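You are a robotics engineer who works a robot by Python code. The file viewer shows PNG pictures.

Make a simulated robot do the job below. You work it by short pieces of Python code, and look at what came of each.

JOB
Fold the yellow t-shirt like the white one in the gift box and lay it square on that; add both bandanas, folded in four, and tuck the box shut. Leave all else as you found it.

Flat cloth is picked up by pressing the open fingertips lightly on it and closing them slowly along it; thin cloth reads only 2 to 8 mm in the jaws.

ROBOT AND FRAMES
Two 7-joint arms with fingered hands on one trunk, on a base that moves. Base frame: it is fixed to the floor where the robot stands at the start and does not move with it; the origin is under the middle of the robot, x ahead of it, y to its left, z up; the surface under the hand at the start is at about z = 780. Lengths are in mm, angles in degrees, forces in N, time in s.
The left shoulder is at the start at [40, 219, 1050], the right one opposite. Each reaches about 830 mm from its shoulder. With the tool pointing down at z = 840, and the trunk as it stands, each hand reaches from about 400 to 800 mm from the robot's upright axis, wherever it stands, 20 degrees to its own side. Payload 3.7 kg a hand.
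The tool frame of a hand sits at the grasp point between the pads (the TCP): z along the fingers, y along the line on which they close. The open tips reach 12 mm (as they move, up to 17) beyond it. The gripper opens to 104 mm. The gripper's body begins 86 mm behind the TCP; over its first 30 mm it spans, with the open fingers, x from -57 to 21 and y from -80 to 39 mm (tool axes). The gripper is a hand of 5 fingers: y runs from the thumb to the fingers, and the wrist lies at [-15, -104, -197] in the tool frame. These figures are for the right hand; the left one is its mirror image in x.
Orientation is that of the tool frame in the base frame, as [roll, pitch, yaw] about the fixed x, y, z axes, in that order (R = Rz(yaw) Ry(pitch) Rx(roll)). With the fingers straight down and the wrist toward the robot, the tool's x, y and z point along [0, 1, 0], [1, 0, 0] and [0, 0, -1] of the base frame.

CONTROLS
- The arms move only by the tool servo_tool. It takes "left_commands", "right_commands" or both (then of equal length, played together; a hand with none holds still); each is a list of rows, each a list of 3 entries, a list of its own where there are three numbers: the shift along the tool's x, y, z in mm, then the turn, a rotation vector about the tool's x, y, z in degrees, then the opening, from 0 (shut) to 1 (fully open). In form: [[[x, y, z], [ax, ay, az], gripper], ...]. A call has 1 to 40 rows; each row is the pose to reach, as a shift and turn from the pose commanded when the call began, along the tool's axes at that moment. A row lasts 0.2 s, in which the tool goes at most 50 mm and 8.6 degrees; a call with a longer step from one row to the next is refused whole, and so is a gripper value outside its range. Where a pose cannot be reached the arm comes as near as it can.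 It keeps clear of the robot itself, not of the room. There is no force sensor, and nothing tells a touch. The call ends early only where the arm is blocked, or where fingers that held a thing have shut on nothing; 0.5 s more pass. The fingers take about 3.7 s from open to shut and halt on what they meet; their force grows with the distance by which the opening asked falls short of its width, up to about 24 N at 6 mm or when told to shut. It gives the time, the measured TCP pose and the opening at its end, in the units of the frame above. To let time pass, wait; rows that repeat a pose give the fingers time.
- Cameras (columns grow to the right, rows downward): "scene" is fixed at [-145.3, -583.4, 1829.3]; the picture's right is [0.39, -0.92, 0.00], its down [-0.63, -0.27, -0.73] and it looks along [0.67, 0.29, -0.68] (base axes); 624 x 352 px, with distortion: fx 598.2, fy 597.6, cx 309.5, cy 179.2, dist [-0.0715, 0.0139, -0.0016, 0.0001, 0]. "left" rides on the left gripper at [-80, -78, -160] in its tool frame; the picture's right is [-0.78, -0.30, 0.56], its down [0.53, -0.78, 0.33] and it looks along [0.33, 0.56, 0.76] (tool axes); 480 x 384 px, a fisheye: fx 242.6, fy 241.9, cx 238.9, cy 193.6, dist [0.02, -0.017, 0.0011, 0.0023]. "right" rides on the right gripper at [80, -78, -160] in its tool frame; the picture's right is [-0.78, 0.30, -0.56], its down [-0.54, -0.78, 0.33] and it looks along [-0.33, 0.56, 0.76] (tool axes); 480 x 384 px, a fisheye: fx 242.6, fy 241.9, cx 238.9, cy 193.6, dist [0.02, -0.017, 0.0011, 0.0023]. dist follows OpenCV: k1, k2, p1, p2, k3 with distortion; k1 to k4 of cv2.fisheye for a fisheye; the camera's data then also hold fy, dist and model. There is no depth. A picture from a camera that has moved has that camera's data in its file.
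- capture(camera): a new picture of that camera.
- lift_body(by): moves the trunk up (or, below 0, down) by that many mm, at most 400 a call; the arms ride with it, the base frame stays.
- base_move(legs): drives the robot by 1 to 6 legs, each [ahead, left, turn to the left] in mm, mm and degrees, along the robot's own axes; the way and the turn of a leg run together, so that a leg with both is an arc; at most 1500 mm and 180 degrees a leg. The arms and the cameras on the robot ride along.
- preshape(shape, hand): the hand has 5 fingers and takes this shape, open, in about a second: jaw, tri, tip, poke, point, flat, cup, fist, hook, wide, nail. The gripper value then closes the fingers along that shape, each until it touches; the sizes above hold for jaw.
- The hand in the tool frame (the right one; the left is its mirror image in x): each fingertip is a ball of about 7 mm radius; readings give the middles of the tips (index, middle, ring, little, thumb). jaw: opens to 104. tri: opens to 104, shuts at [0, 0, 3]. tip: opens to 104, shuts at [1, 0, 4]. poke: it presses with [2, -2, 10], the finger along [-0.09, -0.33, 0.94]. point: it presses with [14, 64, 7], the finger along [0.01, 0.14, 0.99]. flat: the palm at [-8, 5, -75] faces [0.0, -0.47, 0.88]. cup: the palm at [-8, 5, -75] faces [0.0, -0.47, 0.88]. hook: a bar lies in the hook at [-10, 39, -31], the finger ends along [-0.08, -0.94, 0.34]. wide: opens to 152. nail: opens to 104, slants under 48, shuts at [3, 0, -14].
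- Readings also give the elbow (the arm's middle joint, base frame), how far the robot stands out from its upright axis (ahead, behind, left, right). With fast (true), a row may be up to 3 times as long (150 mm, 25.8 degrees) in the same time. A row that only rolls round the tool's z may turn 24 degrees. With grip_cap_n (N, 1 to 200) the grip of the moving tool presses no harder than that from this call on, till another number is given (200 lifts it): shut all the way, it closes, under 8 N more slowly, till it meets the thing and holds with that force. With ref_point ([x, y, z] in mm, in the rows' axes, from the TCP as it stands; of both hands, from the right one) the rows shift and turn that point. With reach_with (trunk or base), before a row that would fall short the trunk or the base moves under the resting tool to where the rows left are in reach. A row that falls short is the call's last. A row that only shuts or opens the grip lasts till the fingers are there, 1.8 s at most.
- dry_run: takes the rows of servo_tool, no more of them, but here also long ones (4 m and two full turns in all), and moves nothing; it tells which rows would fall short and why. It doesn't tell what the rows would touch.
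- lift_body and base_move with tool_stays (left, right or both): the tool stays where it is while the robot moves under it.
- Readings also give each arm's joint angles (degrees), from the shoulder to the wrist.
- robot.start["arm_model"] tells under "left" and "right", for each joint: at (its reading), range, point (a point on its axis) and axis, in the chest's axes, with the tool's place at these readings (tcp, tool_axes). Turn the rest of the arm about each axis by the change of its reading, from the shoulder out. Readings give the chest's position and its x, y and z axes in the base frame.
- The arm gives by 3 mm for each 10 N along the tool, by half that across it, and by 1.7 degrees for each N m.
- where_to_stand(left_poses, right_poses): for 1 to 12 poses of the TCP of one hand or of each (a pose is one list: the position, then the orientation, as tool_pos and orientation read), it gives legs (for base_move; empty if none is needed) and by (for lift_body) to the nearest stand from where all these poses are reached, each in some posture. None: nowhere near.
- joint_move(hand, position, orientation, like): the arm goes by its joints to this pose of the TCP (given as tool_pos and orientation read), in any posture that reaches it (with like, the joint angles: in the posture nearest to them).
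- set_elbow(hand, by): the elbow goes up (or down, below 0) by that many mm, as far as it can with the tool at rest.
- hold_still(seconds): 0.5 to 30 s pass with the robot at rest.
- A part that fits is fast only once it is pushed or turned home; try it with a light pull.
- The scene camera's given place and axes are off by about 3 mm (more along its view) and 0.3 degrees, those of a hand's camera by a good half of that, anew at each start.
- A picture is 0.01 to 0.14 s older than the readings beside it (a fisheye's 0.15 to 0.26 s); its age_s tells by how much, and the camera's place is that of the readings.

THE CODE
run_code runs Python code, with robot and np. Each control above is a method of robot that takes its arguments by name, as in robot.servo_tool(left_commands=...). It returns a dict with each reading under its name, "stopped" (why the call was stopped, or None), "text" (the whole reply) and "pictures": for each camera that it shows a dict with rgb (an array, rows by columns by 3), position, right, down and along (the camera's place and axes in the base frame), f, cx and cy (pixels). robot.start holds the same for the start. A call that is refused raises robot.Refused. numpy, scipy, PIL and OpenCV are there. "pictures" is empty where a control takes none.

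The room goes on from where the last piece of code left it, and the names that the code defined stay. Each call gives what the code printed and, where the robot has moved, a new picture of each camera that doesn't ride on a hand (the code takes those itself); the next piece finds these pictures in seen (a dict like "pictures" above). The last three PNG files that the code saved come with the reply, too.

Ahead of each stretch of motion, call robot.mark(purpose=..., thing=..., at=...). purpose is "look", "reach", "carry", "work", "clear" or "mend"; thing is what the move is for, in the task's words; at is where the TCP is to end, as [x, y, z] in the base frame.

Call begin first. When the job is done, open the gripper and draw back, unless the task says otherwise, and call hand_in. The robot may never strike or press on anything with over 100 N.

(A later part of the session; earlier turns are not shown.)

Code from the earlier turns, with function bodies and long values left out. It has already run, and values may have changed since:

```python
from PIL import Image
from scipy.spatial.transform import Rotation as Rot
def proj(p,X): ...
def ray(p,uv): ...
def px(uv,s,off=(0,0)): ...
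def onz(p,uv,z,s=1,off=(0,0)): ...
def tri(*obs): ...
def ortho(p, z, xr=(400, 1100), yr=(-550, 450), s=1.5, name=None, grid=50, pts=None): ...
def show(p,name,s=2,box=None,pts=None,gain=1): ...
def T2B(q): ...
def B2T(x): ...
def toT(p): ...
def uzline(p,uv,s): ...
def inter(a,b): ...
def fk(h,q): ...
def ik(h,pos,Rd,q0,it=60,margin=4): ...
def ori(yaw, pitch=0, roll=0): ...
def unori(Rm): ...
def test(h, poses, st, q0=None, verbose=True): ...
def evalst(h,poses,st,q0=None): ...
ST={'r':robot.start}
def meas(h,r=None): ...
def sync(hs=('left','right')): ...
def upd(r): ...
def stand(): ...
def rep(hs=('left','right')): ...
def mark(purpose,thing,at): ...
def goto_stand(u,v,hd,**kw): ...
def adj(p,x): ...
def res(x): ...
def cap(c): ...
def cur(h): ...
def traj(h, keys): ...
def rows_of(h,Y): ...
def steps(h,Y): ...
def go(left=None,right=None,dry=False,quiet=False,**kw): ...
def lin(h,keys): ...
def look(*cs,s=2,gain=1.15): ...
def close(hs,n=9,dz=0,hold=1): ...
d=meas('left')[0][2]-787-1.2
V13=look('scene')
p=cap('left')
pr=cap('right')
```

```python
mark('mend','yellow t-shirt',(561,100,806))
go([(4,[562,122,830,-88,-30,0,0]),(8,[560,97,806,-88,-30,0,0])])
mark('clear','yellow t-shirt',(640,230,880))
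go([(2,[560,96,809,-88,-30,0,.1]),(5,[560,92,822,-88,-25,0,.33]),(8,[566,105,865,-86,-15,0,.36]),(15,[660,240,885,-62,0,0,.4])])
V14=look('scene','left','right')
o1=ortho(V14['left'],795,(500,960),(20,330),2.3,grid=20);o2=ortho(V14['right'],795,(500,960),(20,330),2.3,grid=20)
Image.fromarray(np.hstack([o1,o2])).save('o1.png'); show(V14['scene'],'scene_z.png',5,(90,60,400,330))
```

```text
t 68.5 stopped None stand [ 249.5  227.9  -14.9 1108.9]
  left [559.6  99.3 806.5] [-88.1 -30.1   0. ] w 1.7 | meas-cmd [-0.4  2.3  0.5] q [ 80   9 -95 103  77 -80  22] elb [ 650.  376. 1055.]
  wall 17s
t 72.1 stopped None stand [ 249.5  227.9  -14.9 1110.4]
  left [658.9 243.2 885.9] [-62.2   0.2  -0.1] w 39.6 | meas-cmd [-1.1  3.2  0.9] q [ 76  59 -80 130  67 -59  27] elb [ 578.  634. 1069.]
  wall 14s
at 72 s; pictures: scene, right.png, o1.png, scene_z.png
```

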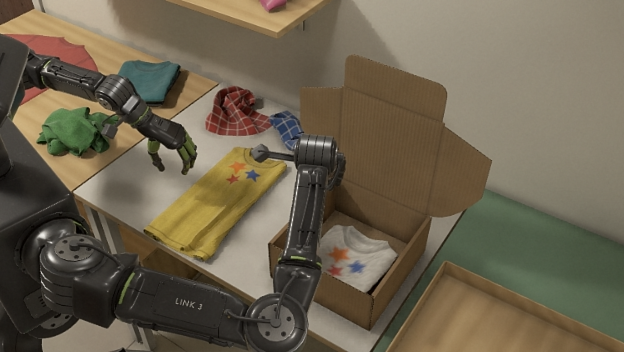

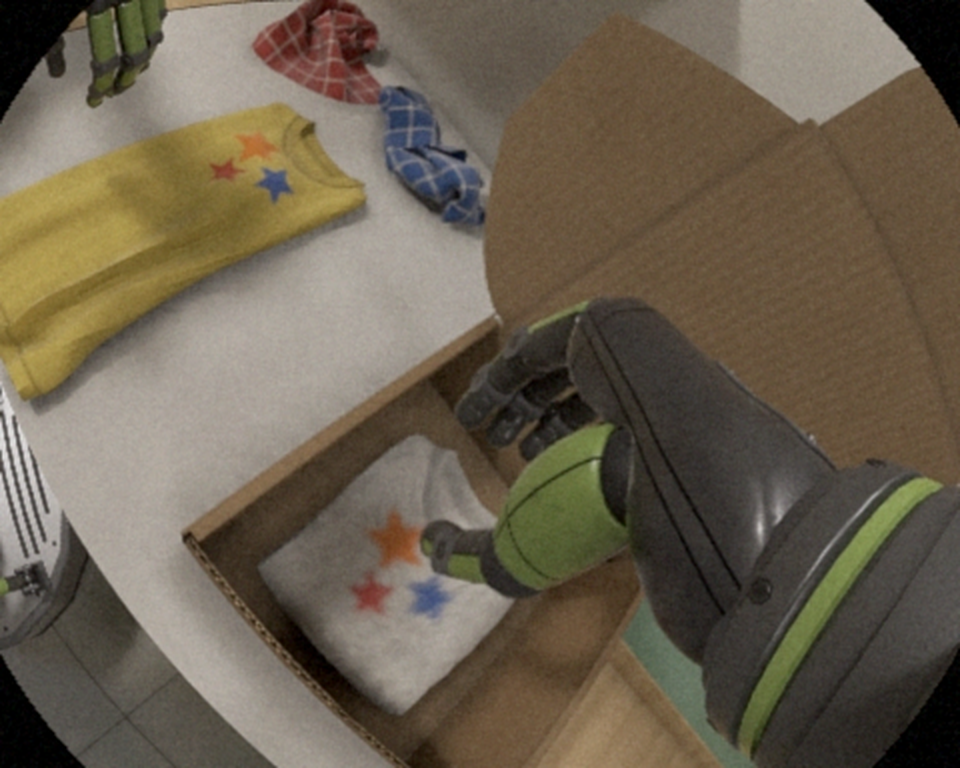

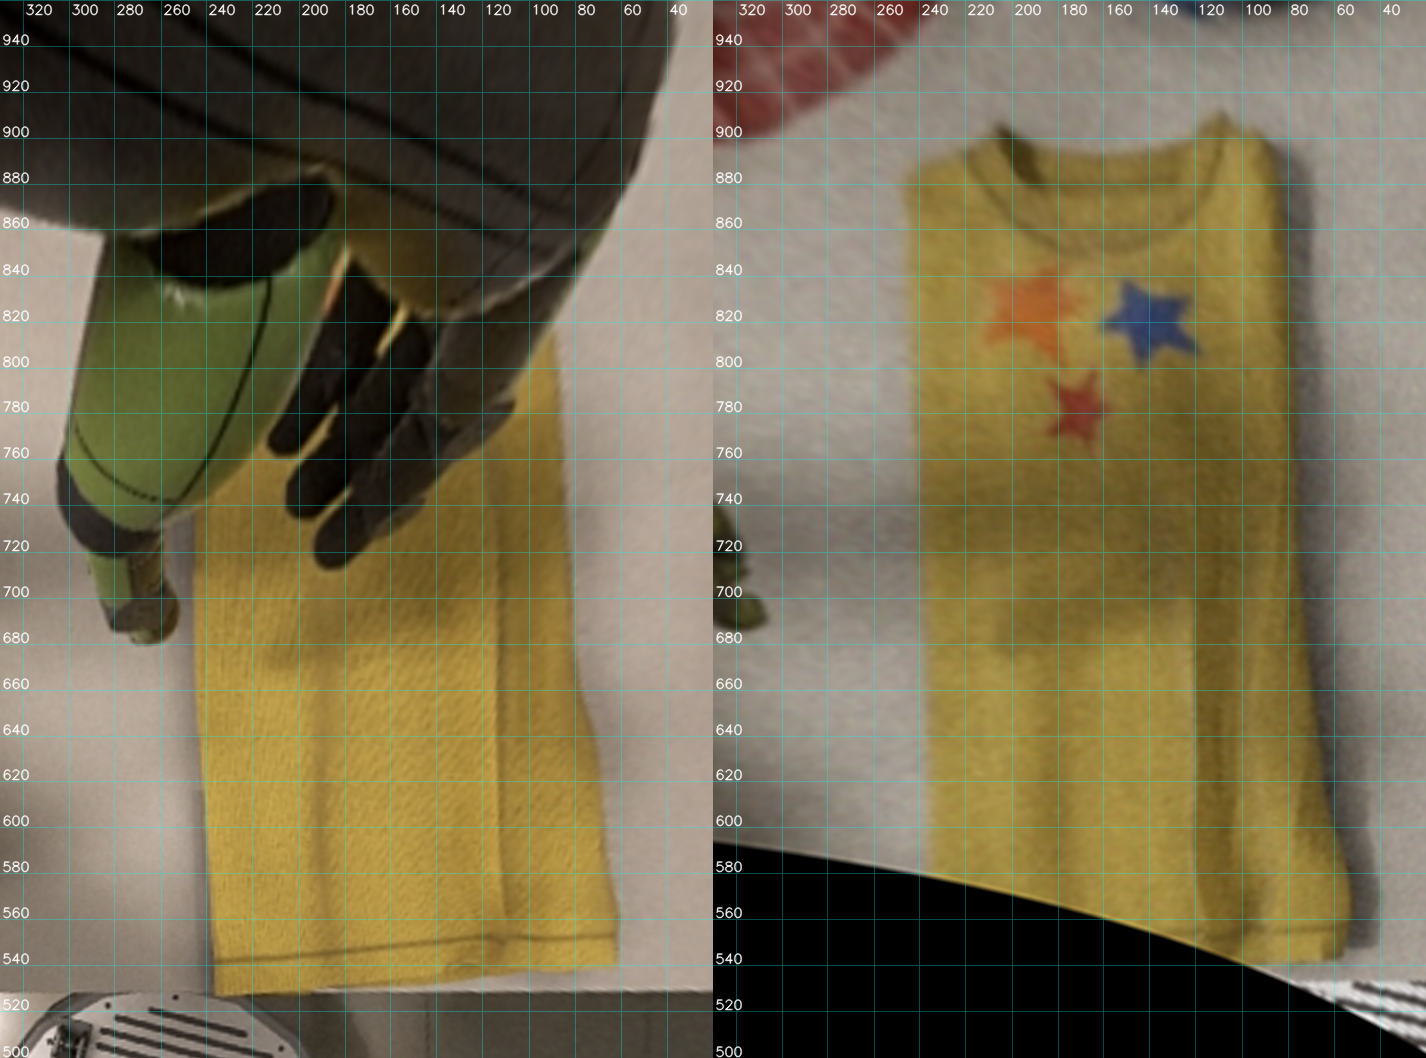

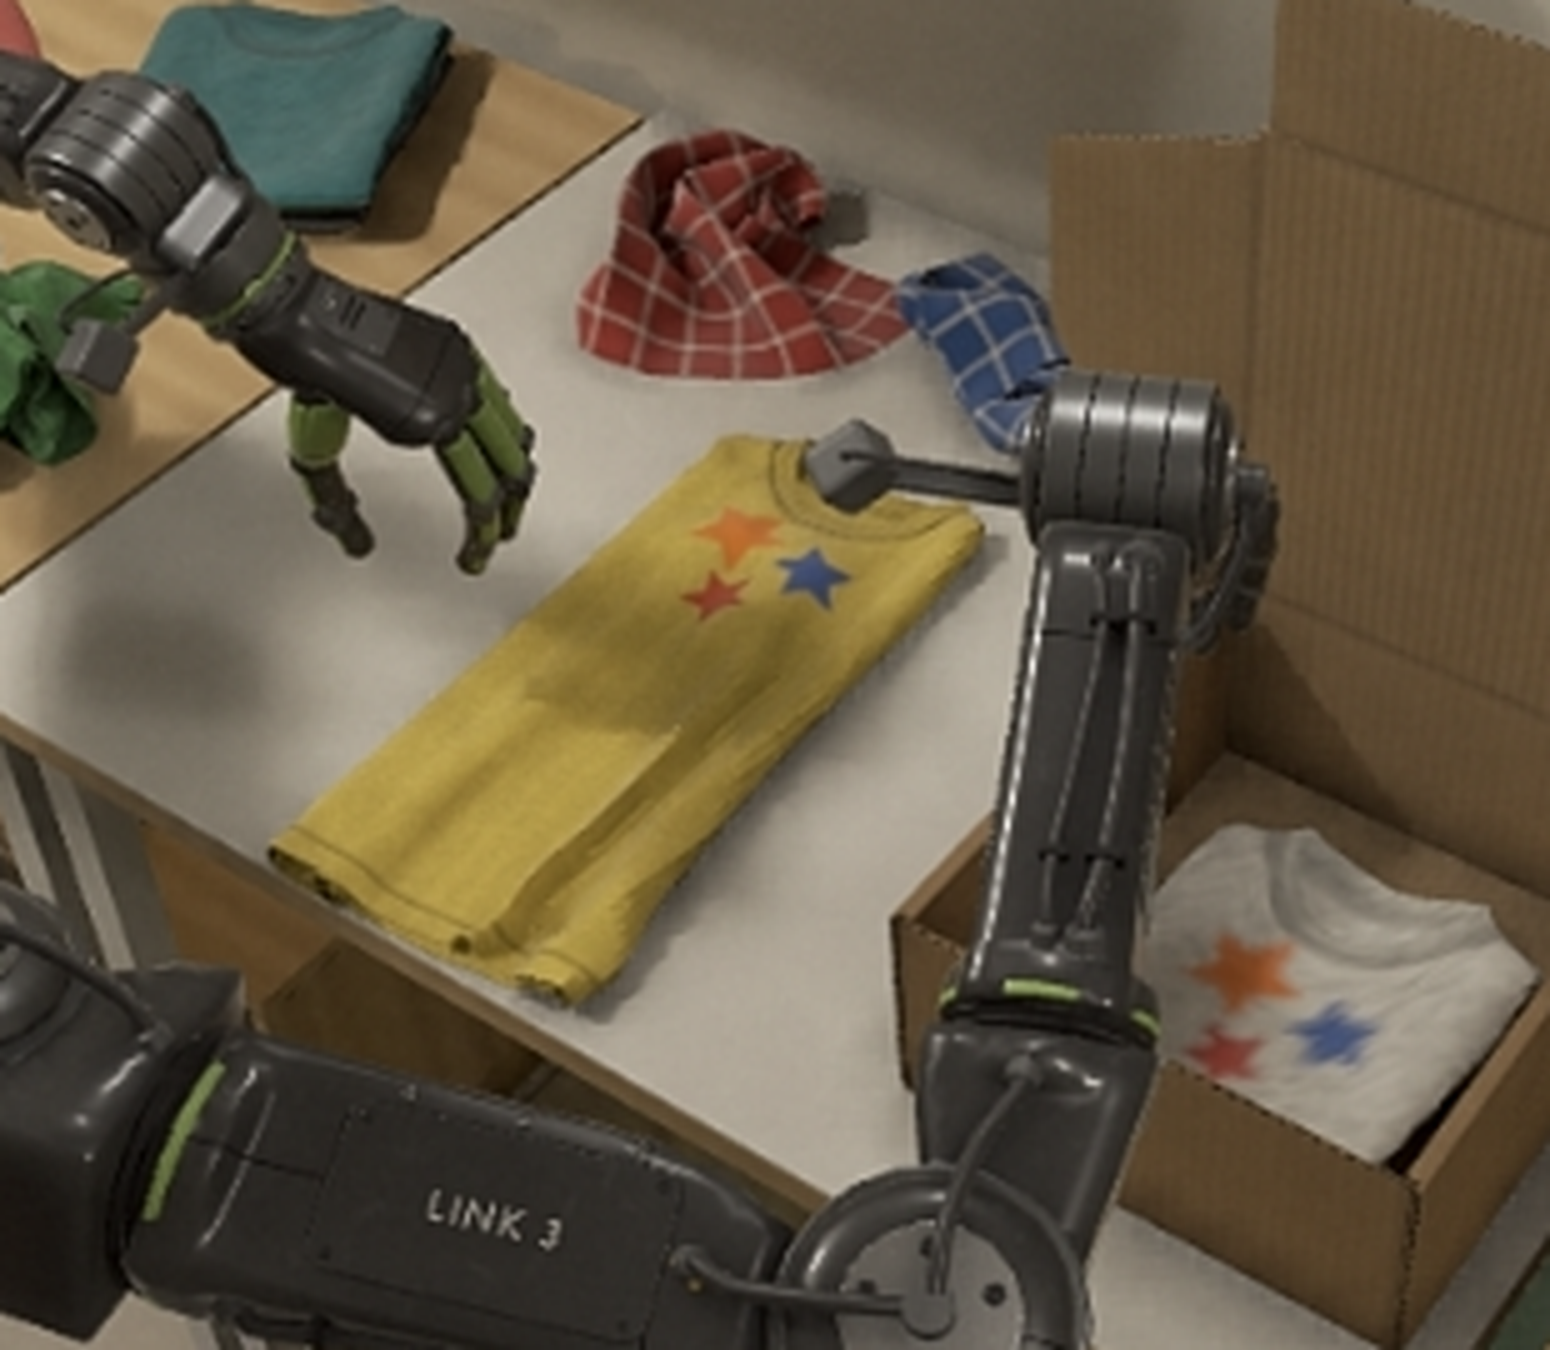

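```python
KL=[(7,[712,222,850,-38,0,0,.42]),(10,[713,220,815,-36,0,0,.42]),(13,[713,219,790,-36,0,0,.42])]
KR=[(4,[690,-10,965,30,0,0,.42]),(8,[711,92,870,36,0,0,.42]),(10,[713,99,820,36,0,0,.42]),(13,[713,100,792,36,0,0,.42])]
go(KL,KR,dry=True)
mark('reach','yellow t-shirt',(713,102,795))
r=go(KL,KR); print(r['left_fingertips'],r['right_fingertips'])
V15=look('scene','left','right')
```

```text
{'left': (np.float64(13.1), np.float64(4.3)), 'right': (np.float64(40.5), np.float64(2.0))}
every row is in reach
left fingertips at the last pose, as now bent (base frame): [[755.0, 64.0, 787.0], [767.0, 76.0, 787.0], [779.0, 86.0, 791.0], [792.0, 96.0, 803.0], [721.0, 110.0, 788.0]]
right fingertips at the last pose, as now bent (base frame): [[741.0, -12.0, 789.0], [749.0, -27.0, 789.0], [756.0, -42.0, 793.0], [764.0, -55.0, 805.0], [692.0, -42.0, 790.0]]
t 75.1 stopped None stand [ 249.5  227.9  -14.9 1109.6]
  left [712.2 221.7 792.6] [-35.9   0.2  -0.1] w 42.2 | meas-cmd [-0.8  2.7  2.6] q [ 66  48 -86 120  38 -64  59] elb [ 600.  586. 1018.]
  right [712.4 104.1 795.5] [36.1  0.3 -0.2] w 43.9 | meas-cmd [-0.6  4.1  3.5] q [ 61  28 -74 100  53 -60  19] elb [ 443. -191.  975.]
  wall 11s
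[[-6.4, 28.8, 3.7], [11.5, 28.4, 4.6], [27.2, 28.9, 0.1], [42.9, 31.3, -11.6], [-0.3, -29.7, 3.6]] [[6.4, 27.6, 3.6], [-11.1, 27.5, 4.0], [-28.7, 28.6, -0.4], [-42.3, 30.4, -11.9], [0.0, -29.3, 2.7]]
at 75 s; pictures: scene, scene_z.png, left.png, right.png
```

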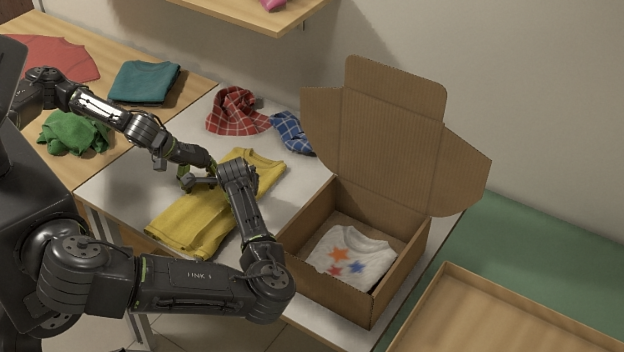

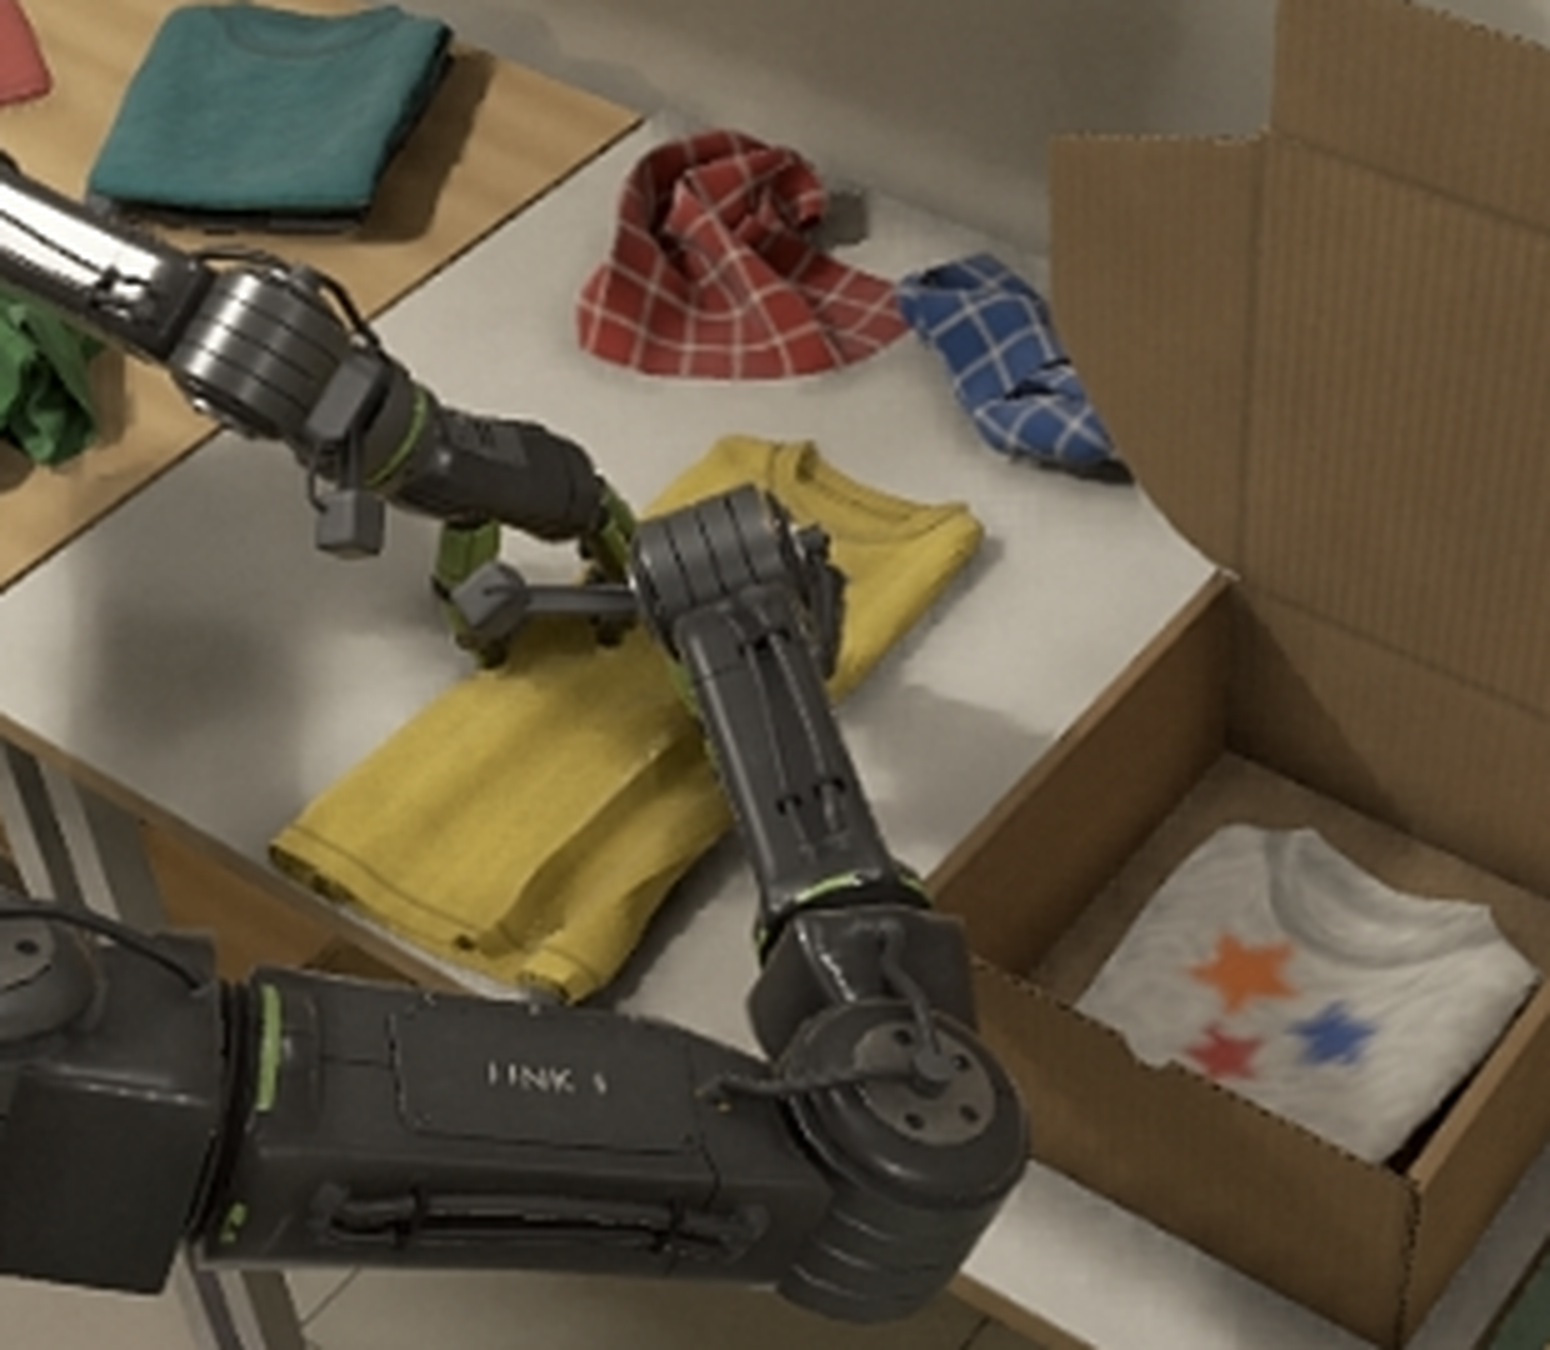

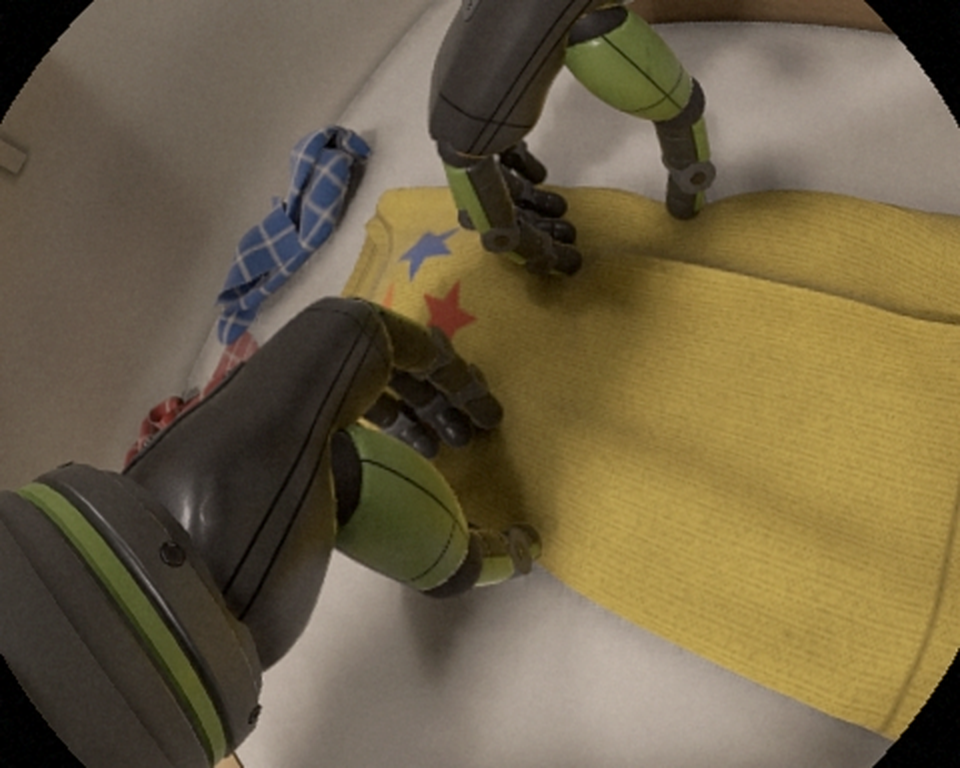

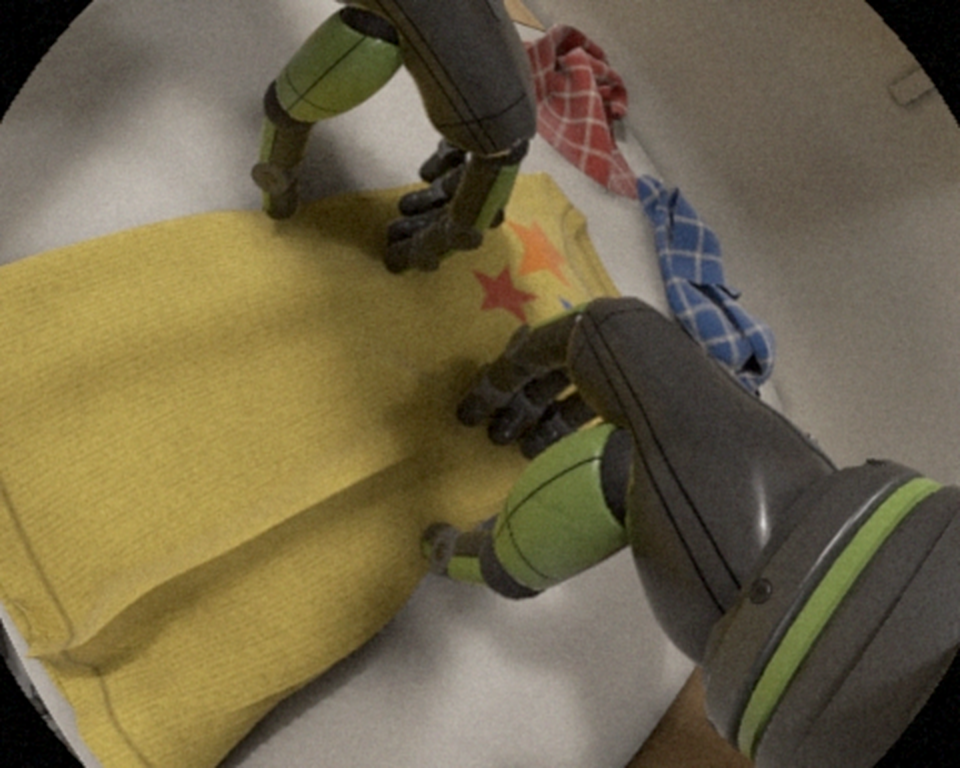

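```python
mark('work','yellow t-shirt',(713,108,795))
r=go(lin('left',[(1,[713,219,787.5,-36,0,0,.40]),(10,[713,214,787.5,-36,0,0,0]),(11,[713,214,787.5,-36,0,0,0])]),
     lin('right',[(1,[713,100,790.5,36,0,0,.40]),(10,[713,104,790.5,36,0,0,0]),(11,[713,104,790.5,36,0,0,0])]))
print(r['left_fingertips'],r['right_fingertips'])
V16=look('left','right')
```

```text
t 79.1 stopped None stand [ 249.5  227.9  -14.9 1109.5]
  left [713.2 217.4 791.2] [-35.9   0.4  -0.2] w 9.6 | meas-cmd [0.2 3.4 3.7] q [ 66  47 -86 119  37 -64  60] elb [ 602.  583. 1016.]
  right [713.  108.5 795. ] [36.1  0.4 -0.1] w 8.6 | meas-cmd [-0.   4.5  4.5] q [ 61  28 -74 100  53 -60  20] elb [ 445. -188.  973.]
  wall 73s
[[-7.1, 13.3, 3.6], [10.9, 10.2, 2.4], [26.8, 7.5, -0.1], [42.8, 10.2, -11.9], [-1.7, -3.3, -0.6]] [[6.6, 12.2, 4.0], [-10.5, 11.3, 2.4], [-28.4, 8.4, 1.7], [-42.6, 11.1, -12.1], [0.7, -4.6, -0.4]]
at 79 s; pictures: scene, left.png, right.png
```

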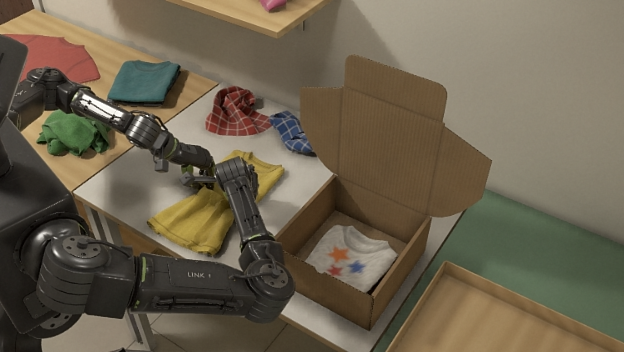

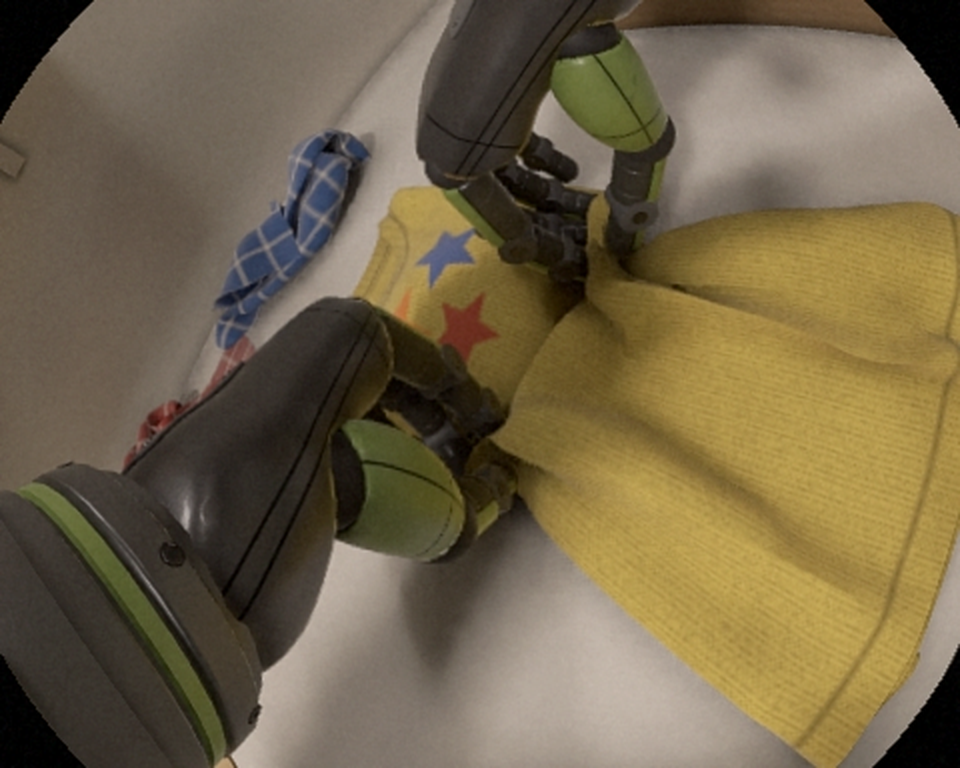

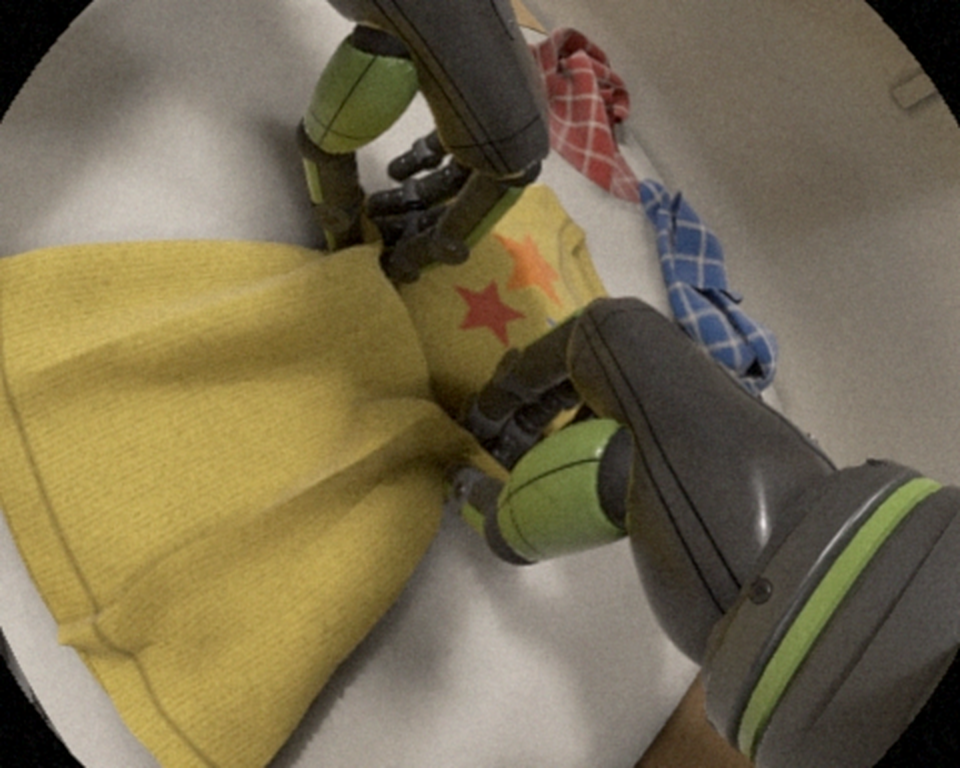

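```python
def tl(yaw,tilt,side=0):
    # hand at yaw, leaned about the table's v axis (tilt>0: fingers point away from the robot) and about u (side>0: fingers point to the left)
    return list(unori(Rot.from_euler('x',side,degrees=True).as_matrix()@Rot.from_euler('y',-tilt,degrees=True).as_matrix()@ori(yaw)))
print(ori(*tl(36,20))[:,2],ori(*tl(36,0,10))[:,2])
KL=[(4,[713,218,830,-36,0,0,0]),(18,[713,221,1015]+tl(-34,8)+[0])]
KR=[(4,[713,101,832,36,0,0,0]),(18,[713,98,1015]+tl(34,8)+[0])]
go(KL,KR,dry=True)
mark('carry','yellow t-shirt',(713,100,1015))
go(KL,KR)
V17=look('scene','left','right')
```

```text
[ 3.42020143e-01 -8.89826815e-17 -9.39692621e-01] [-1.80564197e-16  1.73648178e-01 -9.84807753e-01]
{'left': (np.float64(16.9), np.float64(0.8)), 'right': (np.float64(16.7), np.float64(0.8))}
every row is in reach
left fingertips at the last pose, as now bent (base frame): [[746.0, 76.0, 1013.0], [757.0, 91.0, 1016.0], [765.0, 104.0, 1019.0], [776.0, 114.0, 1032.0], [738.0, 91.0, 1015.0]]
right fingertips at the last pose, as now bent (base frame): [[727.0, -20.0, 1013.0], [733.0, -36.0, 1015.0], [737.0, -53.0, 1018.0], [743.0, -65.0, 1032.0], [714.0, -31.0, 1015.0]]
t 83.9 stopped None stand [ 249.5  227.9  -14.9 1109.5]
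  left [ 711.8  223.3 1015.8] [-34.2   6.4   4.1] w 2.3 | meas-cmd [-1.2  2.3  0.8] q [ 91  46 -71 127  63 -87  58] elb [ 621.  576. 1120.]
  right [ 711.7  100.8 1015.7] [34.4  6.6 -4.7] w 6.6 | meas-cmd [-1.3  2.8  0.7] q [ 82  28 -62 109  66 -78  26] elb [ 473. -201. 1079.]
  wall 62s
at 85 s; pictures: scene, scene_z.png, left.png, right.png
```

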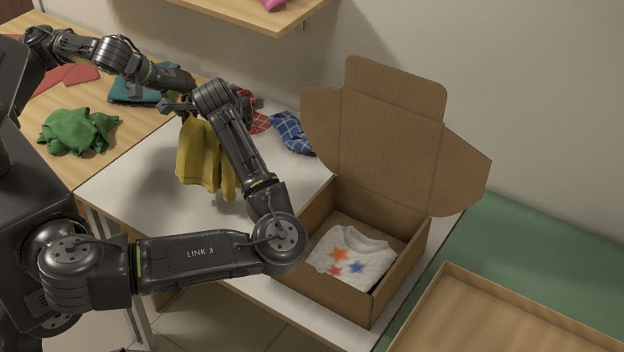

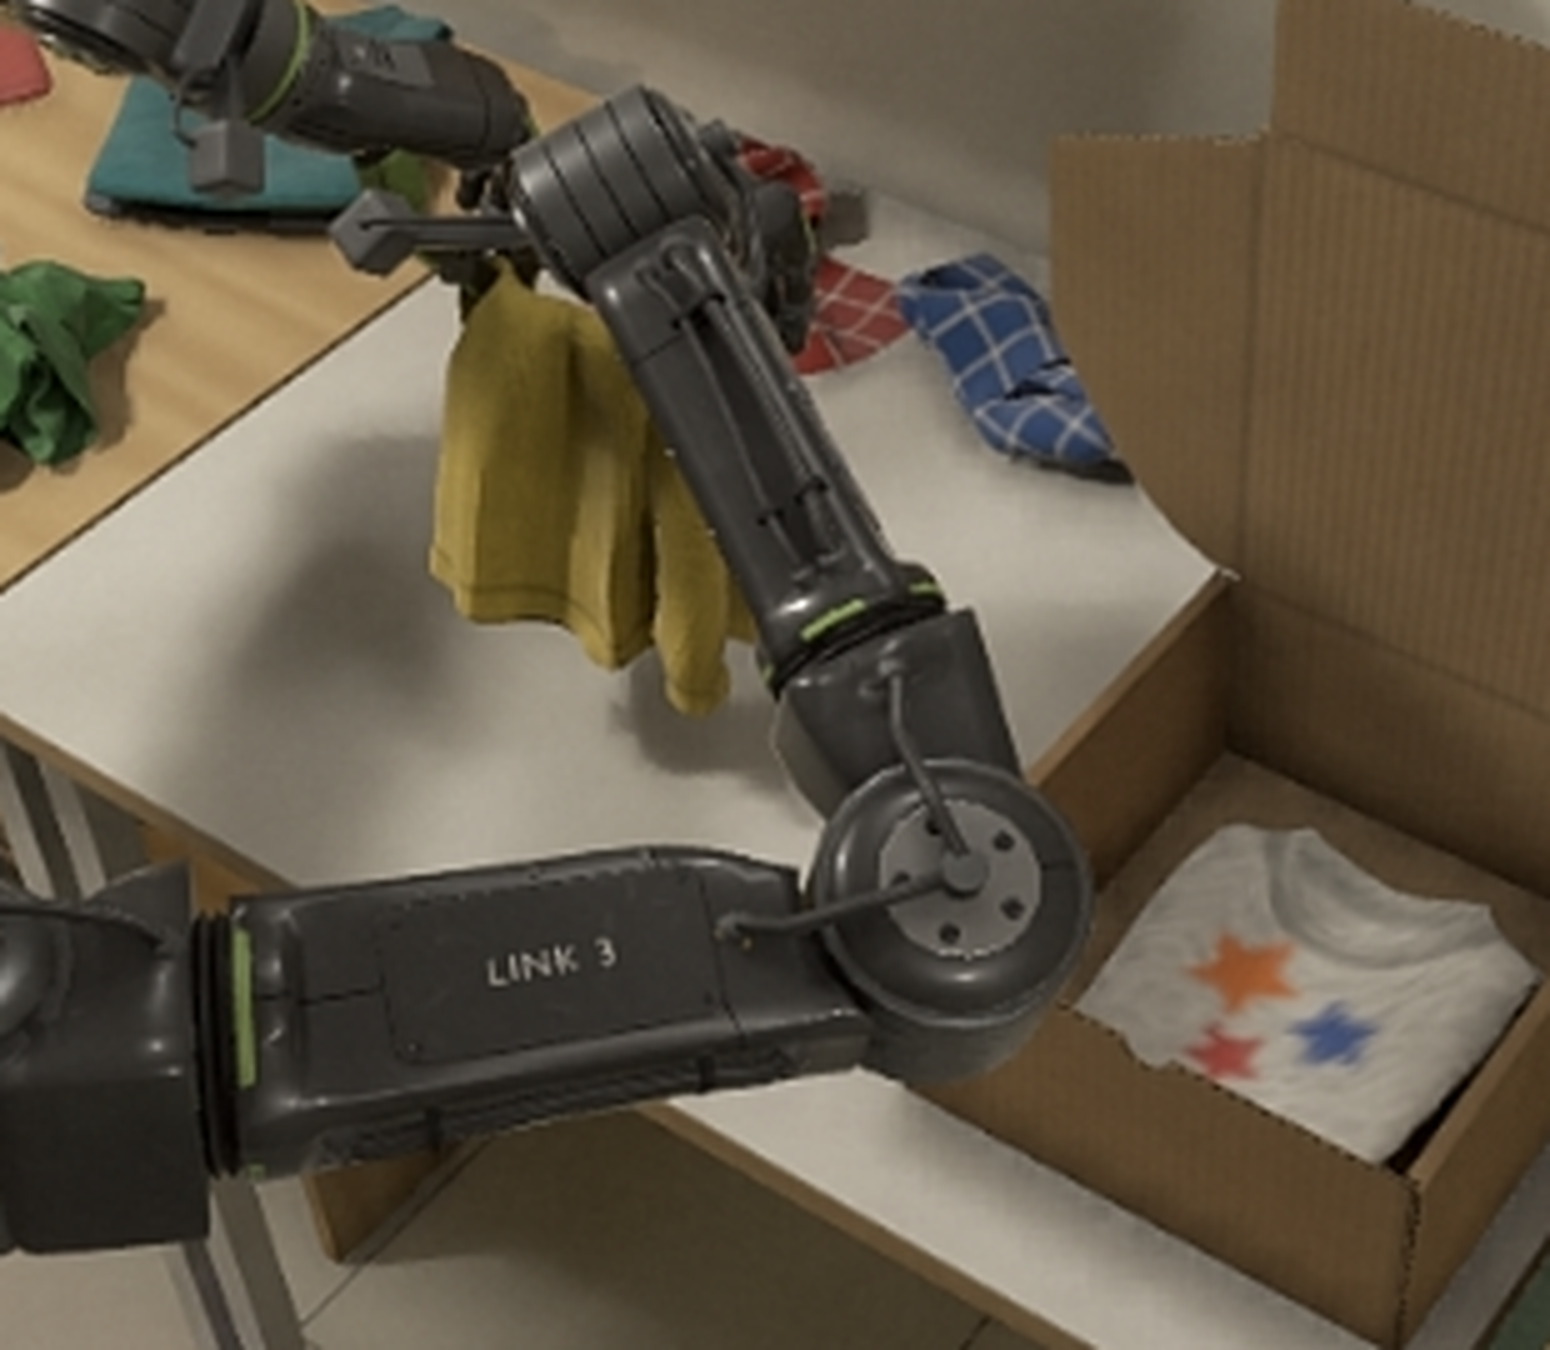

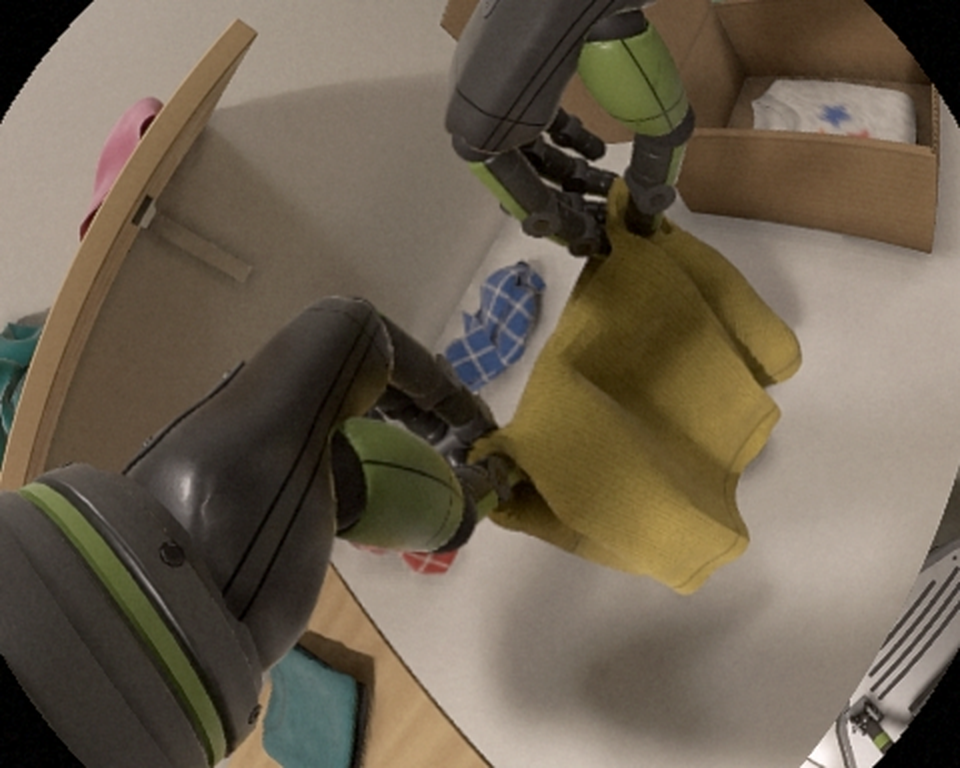

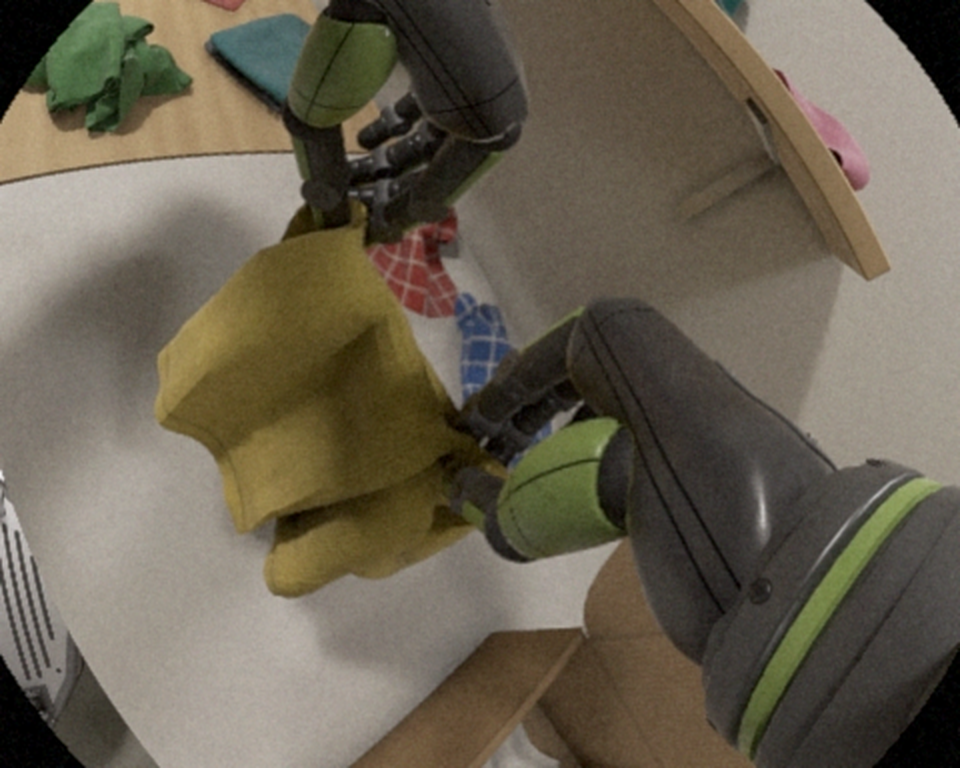

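```python
a,b,c=V17['left'],V17['right'],V17['scene']
print('hem L',tri((a,(685,594),2),(b,(160,355),2)))
print('hem L2',tri((a,(749,541),2),(b,(160,420),2),(c,(462,615),5,(90,60))))
print('hem mid',tri((a,(780,413),2),(b,(243,533),2),(c,(612,670),5,(90,60))))
print('hem R',tri((a,(798,365),2),(b,(277,592),2),(c,(697,715),5,(90,60))))
print('collar R', [onz(b,(385,578),z,2).round() for z in (810,830,850)],[onz(c,(750,640),z,5,(90,60)).round() for z in (810,830,850)])
print(ST['r']['left_fingertips'],ST['r']['right_fingertips'])
```

```text
hem L (array([657.7, 239. , 880.1]), [0.8, 0.8])
hem L2 (array([641.3, 197.9, 879.5]), [2.9, 4.0, 1.4])
hem mid (array([659.2, 121.4, 871. ]), [2.5, 4.0, 2.2])
hem R (array([665.1,  80.5, 856.5]), [3.1, 2.4, 0.9])
collar R [array([765.,  37., 810.]), array([754.,  42., 830.]), array([744.,  47., 850.])] [array([755., 124., 810.]), array([739., 110., 830.]), array([724.,  96., 850.])]
[[-3.1, 14.3, 4.5], [11.8, 6.0, 1.5], [27.2, 3.9, -0.3], [42.6, 5.4, -11.7], [-3.3, 0.1, 0.2]] [[6.6, 12.2, 4.0], [-10.7, 11.0, 4.2], [-26.4, 5.8, 1.1], [-42.1, 6.6, -12.0], [0.7, -4.6, -0.4]]
at 85 s; pictures: none, as the robot has not moved
```

```python
qL=np.array(ST['r']['left_joint angles']);qR=np.array(ST['r']['right_joint angles'])
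PL=[[713,-100,1105]+tl(-32,40),[775,-147,1060]+tl(-32,40),[780,-147,960]+tl(-32,40),[710,-147,885]+tl(-34,25),[642,-147,832]+tl(-36,3)]
PR=[[p[0],p[1]-124,p[2],-p[3],p[4],-p[5]] for p in PL]
for st in [(255,0,-12),(255,-40,-12),(230,-60,-10),(230,-120,-5),(255,30,-20)]:
    st=st+(1110,); print(st,evalst('left',PL,st,qL),evalst('right',PR,st,qR))
test('left',PL,(245,-50,-12,1110),qL);test('right',PR,(245,-50,-12,1110),qR)
KL=[(10,[713,221,1105]+tl(-32,40)+[0])]
KR=[(10,[713,98,1105]+tl(32,40)+[0])]
go(KL,KR,dry=True)
```

```text
(255, 0, -12, 1110) (np.float64(0.1), 15, 1027, 109, 125) (np.float64(0.0), 15, 1011, 114, 129)
(255, -40, -12, 1110) (np.float64(0.0), 13, 1024, 116, 131) (np.float64(0.0), 14, 1004, 116, 130)
(230, -60, -10, 1110) (np.float64(0.0), 15, 1022, 113, 129) (np.float64(0.0), 17, 1003, 113, 127)
(230, -120, -5, 1110) (np.float64(0.0), 12, 1021, 117, 132) (np.float64(0.0), 14, 1004, 119, 130)
(255, 30, -20, 1110) (np.float64(0.0), 9, 1029, 111, 126) (np.float64(0.0), 23, 1002, 104, 121)
left [713, -100, 1105, np.float64(-39.20443523329659), np.float64(33.03250959995144), np.float64(23.97256503360352)] err 0.0 [101.  30. -79. 131.  34. -97.  65.] elbow [ 631.  239. 1168.] wrist [ 525.  -32. 1204.]
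left [775, -147, 1060, np.float64(-39.20443523329659), np.float64(33.03250959995144), np.float64(23.97256503360352)] err 0.0 [ 95.  25. -86. 117.  24. -87.  64.] elbow [ 642.  209. 1139.] wrist [ 586.  -79. 1159.]
left [780, -147, 960, np.float64(-39.20443523329659), np.float64(33.03250959995144), np.float64(23.97256503360352)] err 0.0 [ 85.  25. -95. 116.   9. -83.  71.] elbow [ 642.  209. 1082.] wrist [ 592.  -79. 1059.]
left [710, -147, 885, np.float64(-36.658016876976006), np.float64(20.509728498108476), np.float64(14.614778025360204)] err 0.0 [ 78.  24. -95. 121.  17. -86.  74.] elbow [ 637.  205. 1047.] wrist [ 556.  -76. 1031.]
left [642, -147, 832, np.float64(-36.03737288770295), np.float64(2.4266675819294905), np.float64(1.76441101973505)] err 0.0 [ 73.  25. -91. 121.  35. -81.  74.] elbow [ 630.  210. 1023.] wrist [ 556.  -73. 1025.]
right [713, -224, 1105, np.float64(39.20443523329659), np.float64(33.03250959995144), np.float64(-23.97256503360352)] err 0.0 [ 78.  47. -55. 128.  45. -64.  30.] elbow [ 415. -532. 1075.] wrist [ 525. -292. 1204.]
right [775, -271, 1060, np.float64(39.20443523329659), np.float64(33.03250959995144), np.float64(-23.97256503360352)] err 0.0 [ 72.  49. -57. 116.  45. -49.  19.] elbow [ 399. -538. 1053.] wrist [ 587. -339. 1159.]
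right [780, -271, 960, np.float64(39.20443523329659), np.float64(33.03250959995144), np.float64(-23.97256503360352)] err 0.0 [ 58.  49. -60. 115.  30. -39.  23.] elbow [ 379. -533. 1002.] wrist [ 592. -339. 1059.]
right [710, -271, 885, np.float64(36.658016876976006), np.float64(20.509728498108476), np.float64(-14.614778025360204)] err 0.0 [ 55.  55. -65. 121.  39. -44.  22.] elbow [ 349. -549. 1006.] wrist [ 556. -342. 1031.]
right [642, -271, 832, np.float64(36.03737288770295), np.float64(2.4266675819294905), np.float64(-1.76441101973505)] err 0.0 [ 59.  56. -71. 121.  60. -54.  16.] elbow [ 350. -553. 1019.] wrist [ 556. -345. 1025.]
{'left': (np.float64(12.2), np.float64(4.4)), 'right': (np.float64(12.2), np.float64(4.4))}
every row is in reach
left fingertips at the last pose, as now bent (base frame): [[750.0, 79.0, 1109.0], [752.0, 95.0, 1111.0], [758.0, 109.0, 1117.0], [760.0, 122.0, 1132.0], [739.0, 88.0, 1105.0]]
right fingertips at the last pose, as now bent (base frame): [[728.0, -20.0, 1107.0], [732.0, -36.0, 1113.0], [730.0, -52.0, 1118.0], [726.0, -64.0, 1133.0], [715.0, -31.0, 1103.0]]
at 86 s; pictures: scene
```

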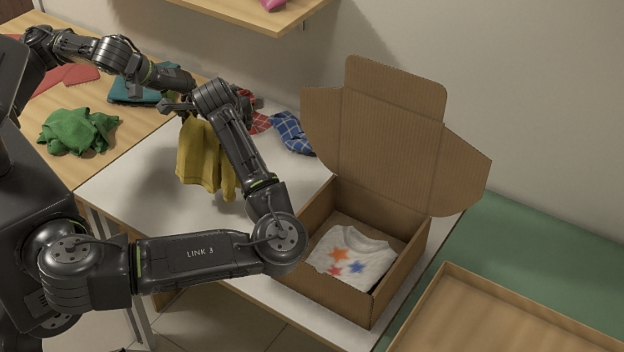

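```python
KL=[(10,[730,220,1105]+tl(-32,40)+[0])]
KR=[(10,[730,98,1105]+tl(32,40)+[0])]
mark('carry','yellow t-shirt',(730,100,1105))
go(KL,KR)
V18=look('scene','left','right');show(V18['scene'],'scene_z.png',6,(120,10,360,220))
```

```text
t 88.5 stopped None stand [ 249.5  227.9  -14.9 1109.9]
  left [ 729.1  222.7 1105.9] [-39.3  32.9  24. ] w 2.0 | meas-cmd [-0.9  2.7  0.9] q [ 98  44 -74 138  36 -94  60] elb [ 624.  566. 1150.]
  right [ 728.8  101.1 1105.8] [ 39.4  32.5 -23.8] w 6.3 | meas-cmd [-1.2  3.1  0.8] q [ 81  32 -59 123  40 -70  32] elb [ 458. -217. 1078.]
  wall 30s
at 89 s; pictures: scene, left.png, right.png, scene_z.png
```

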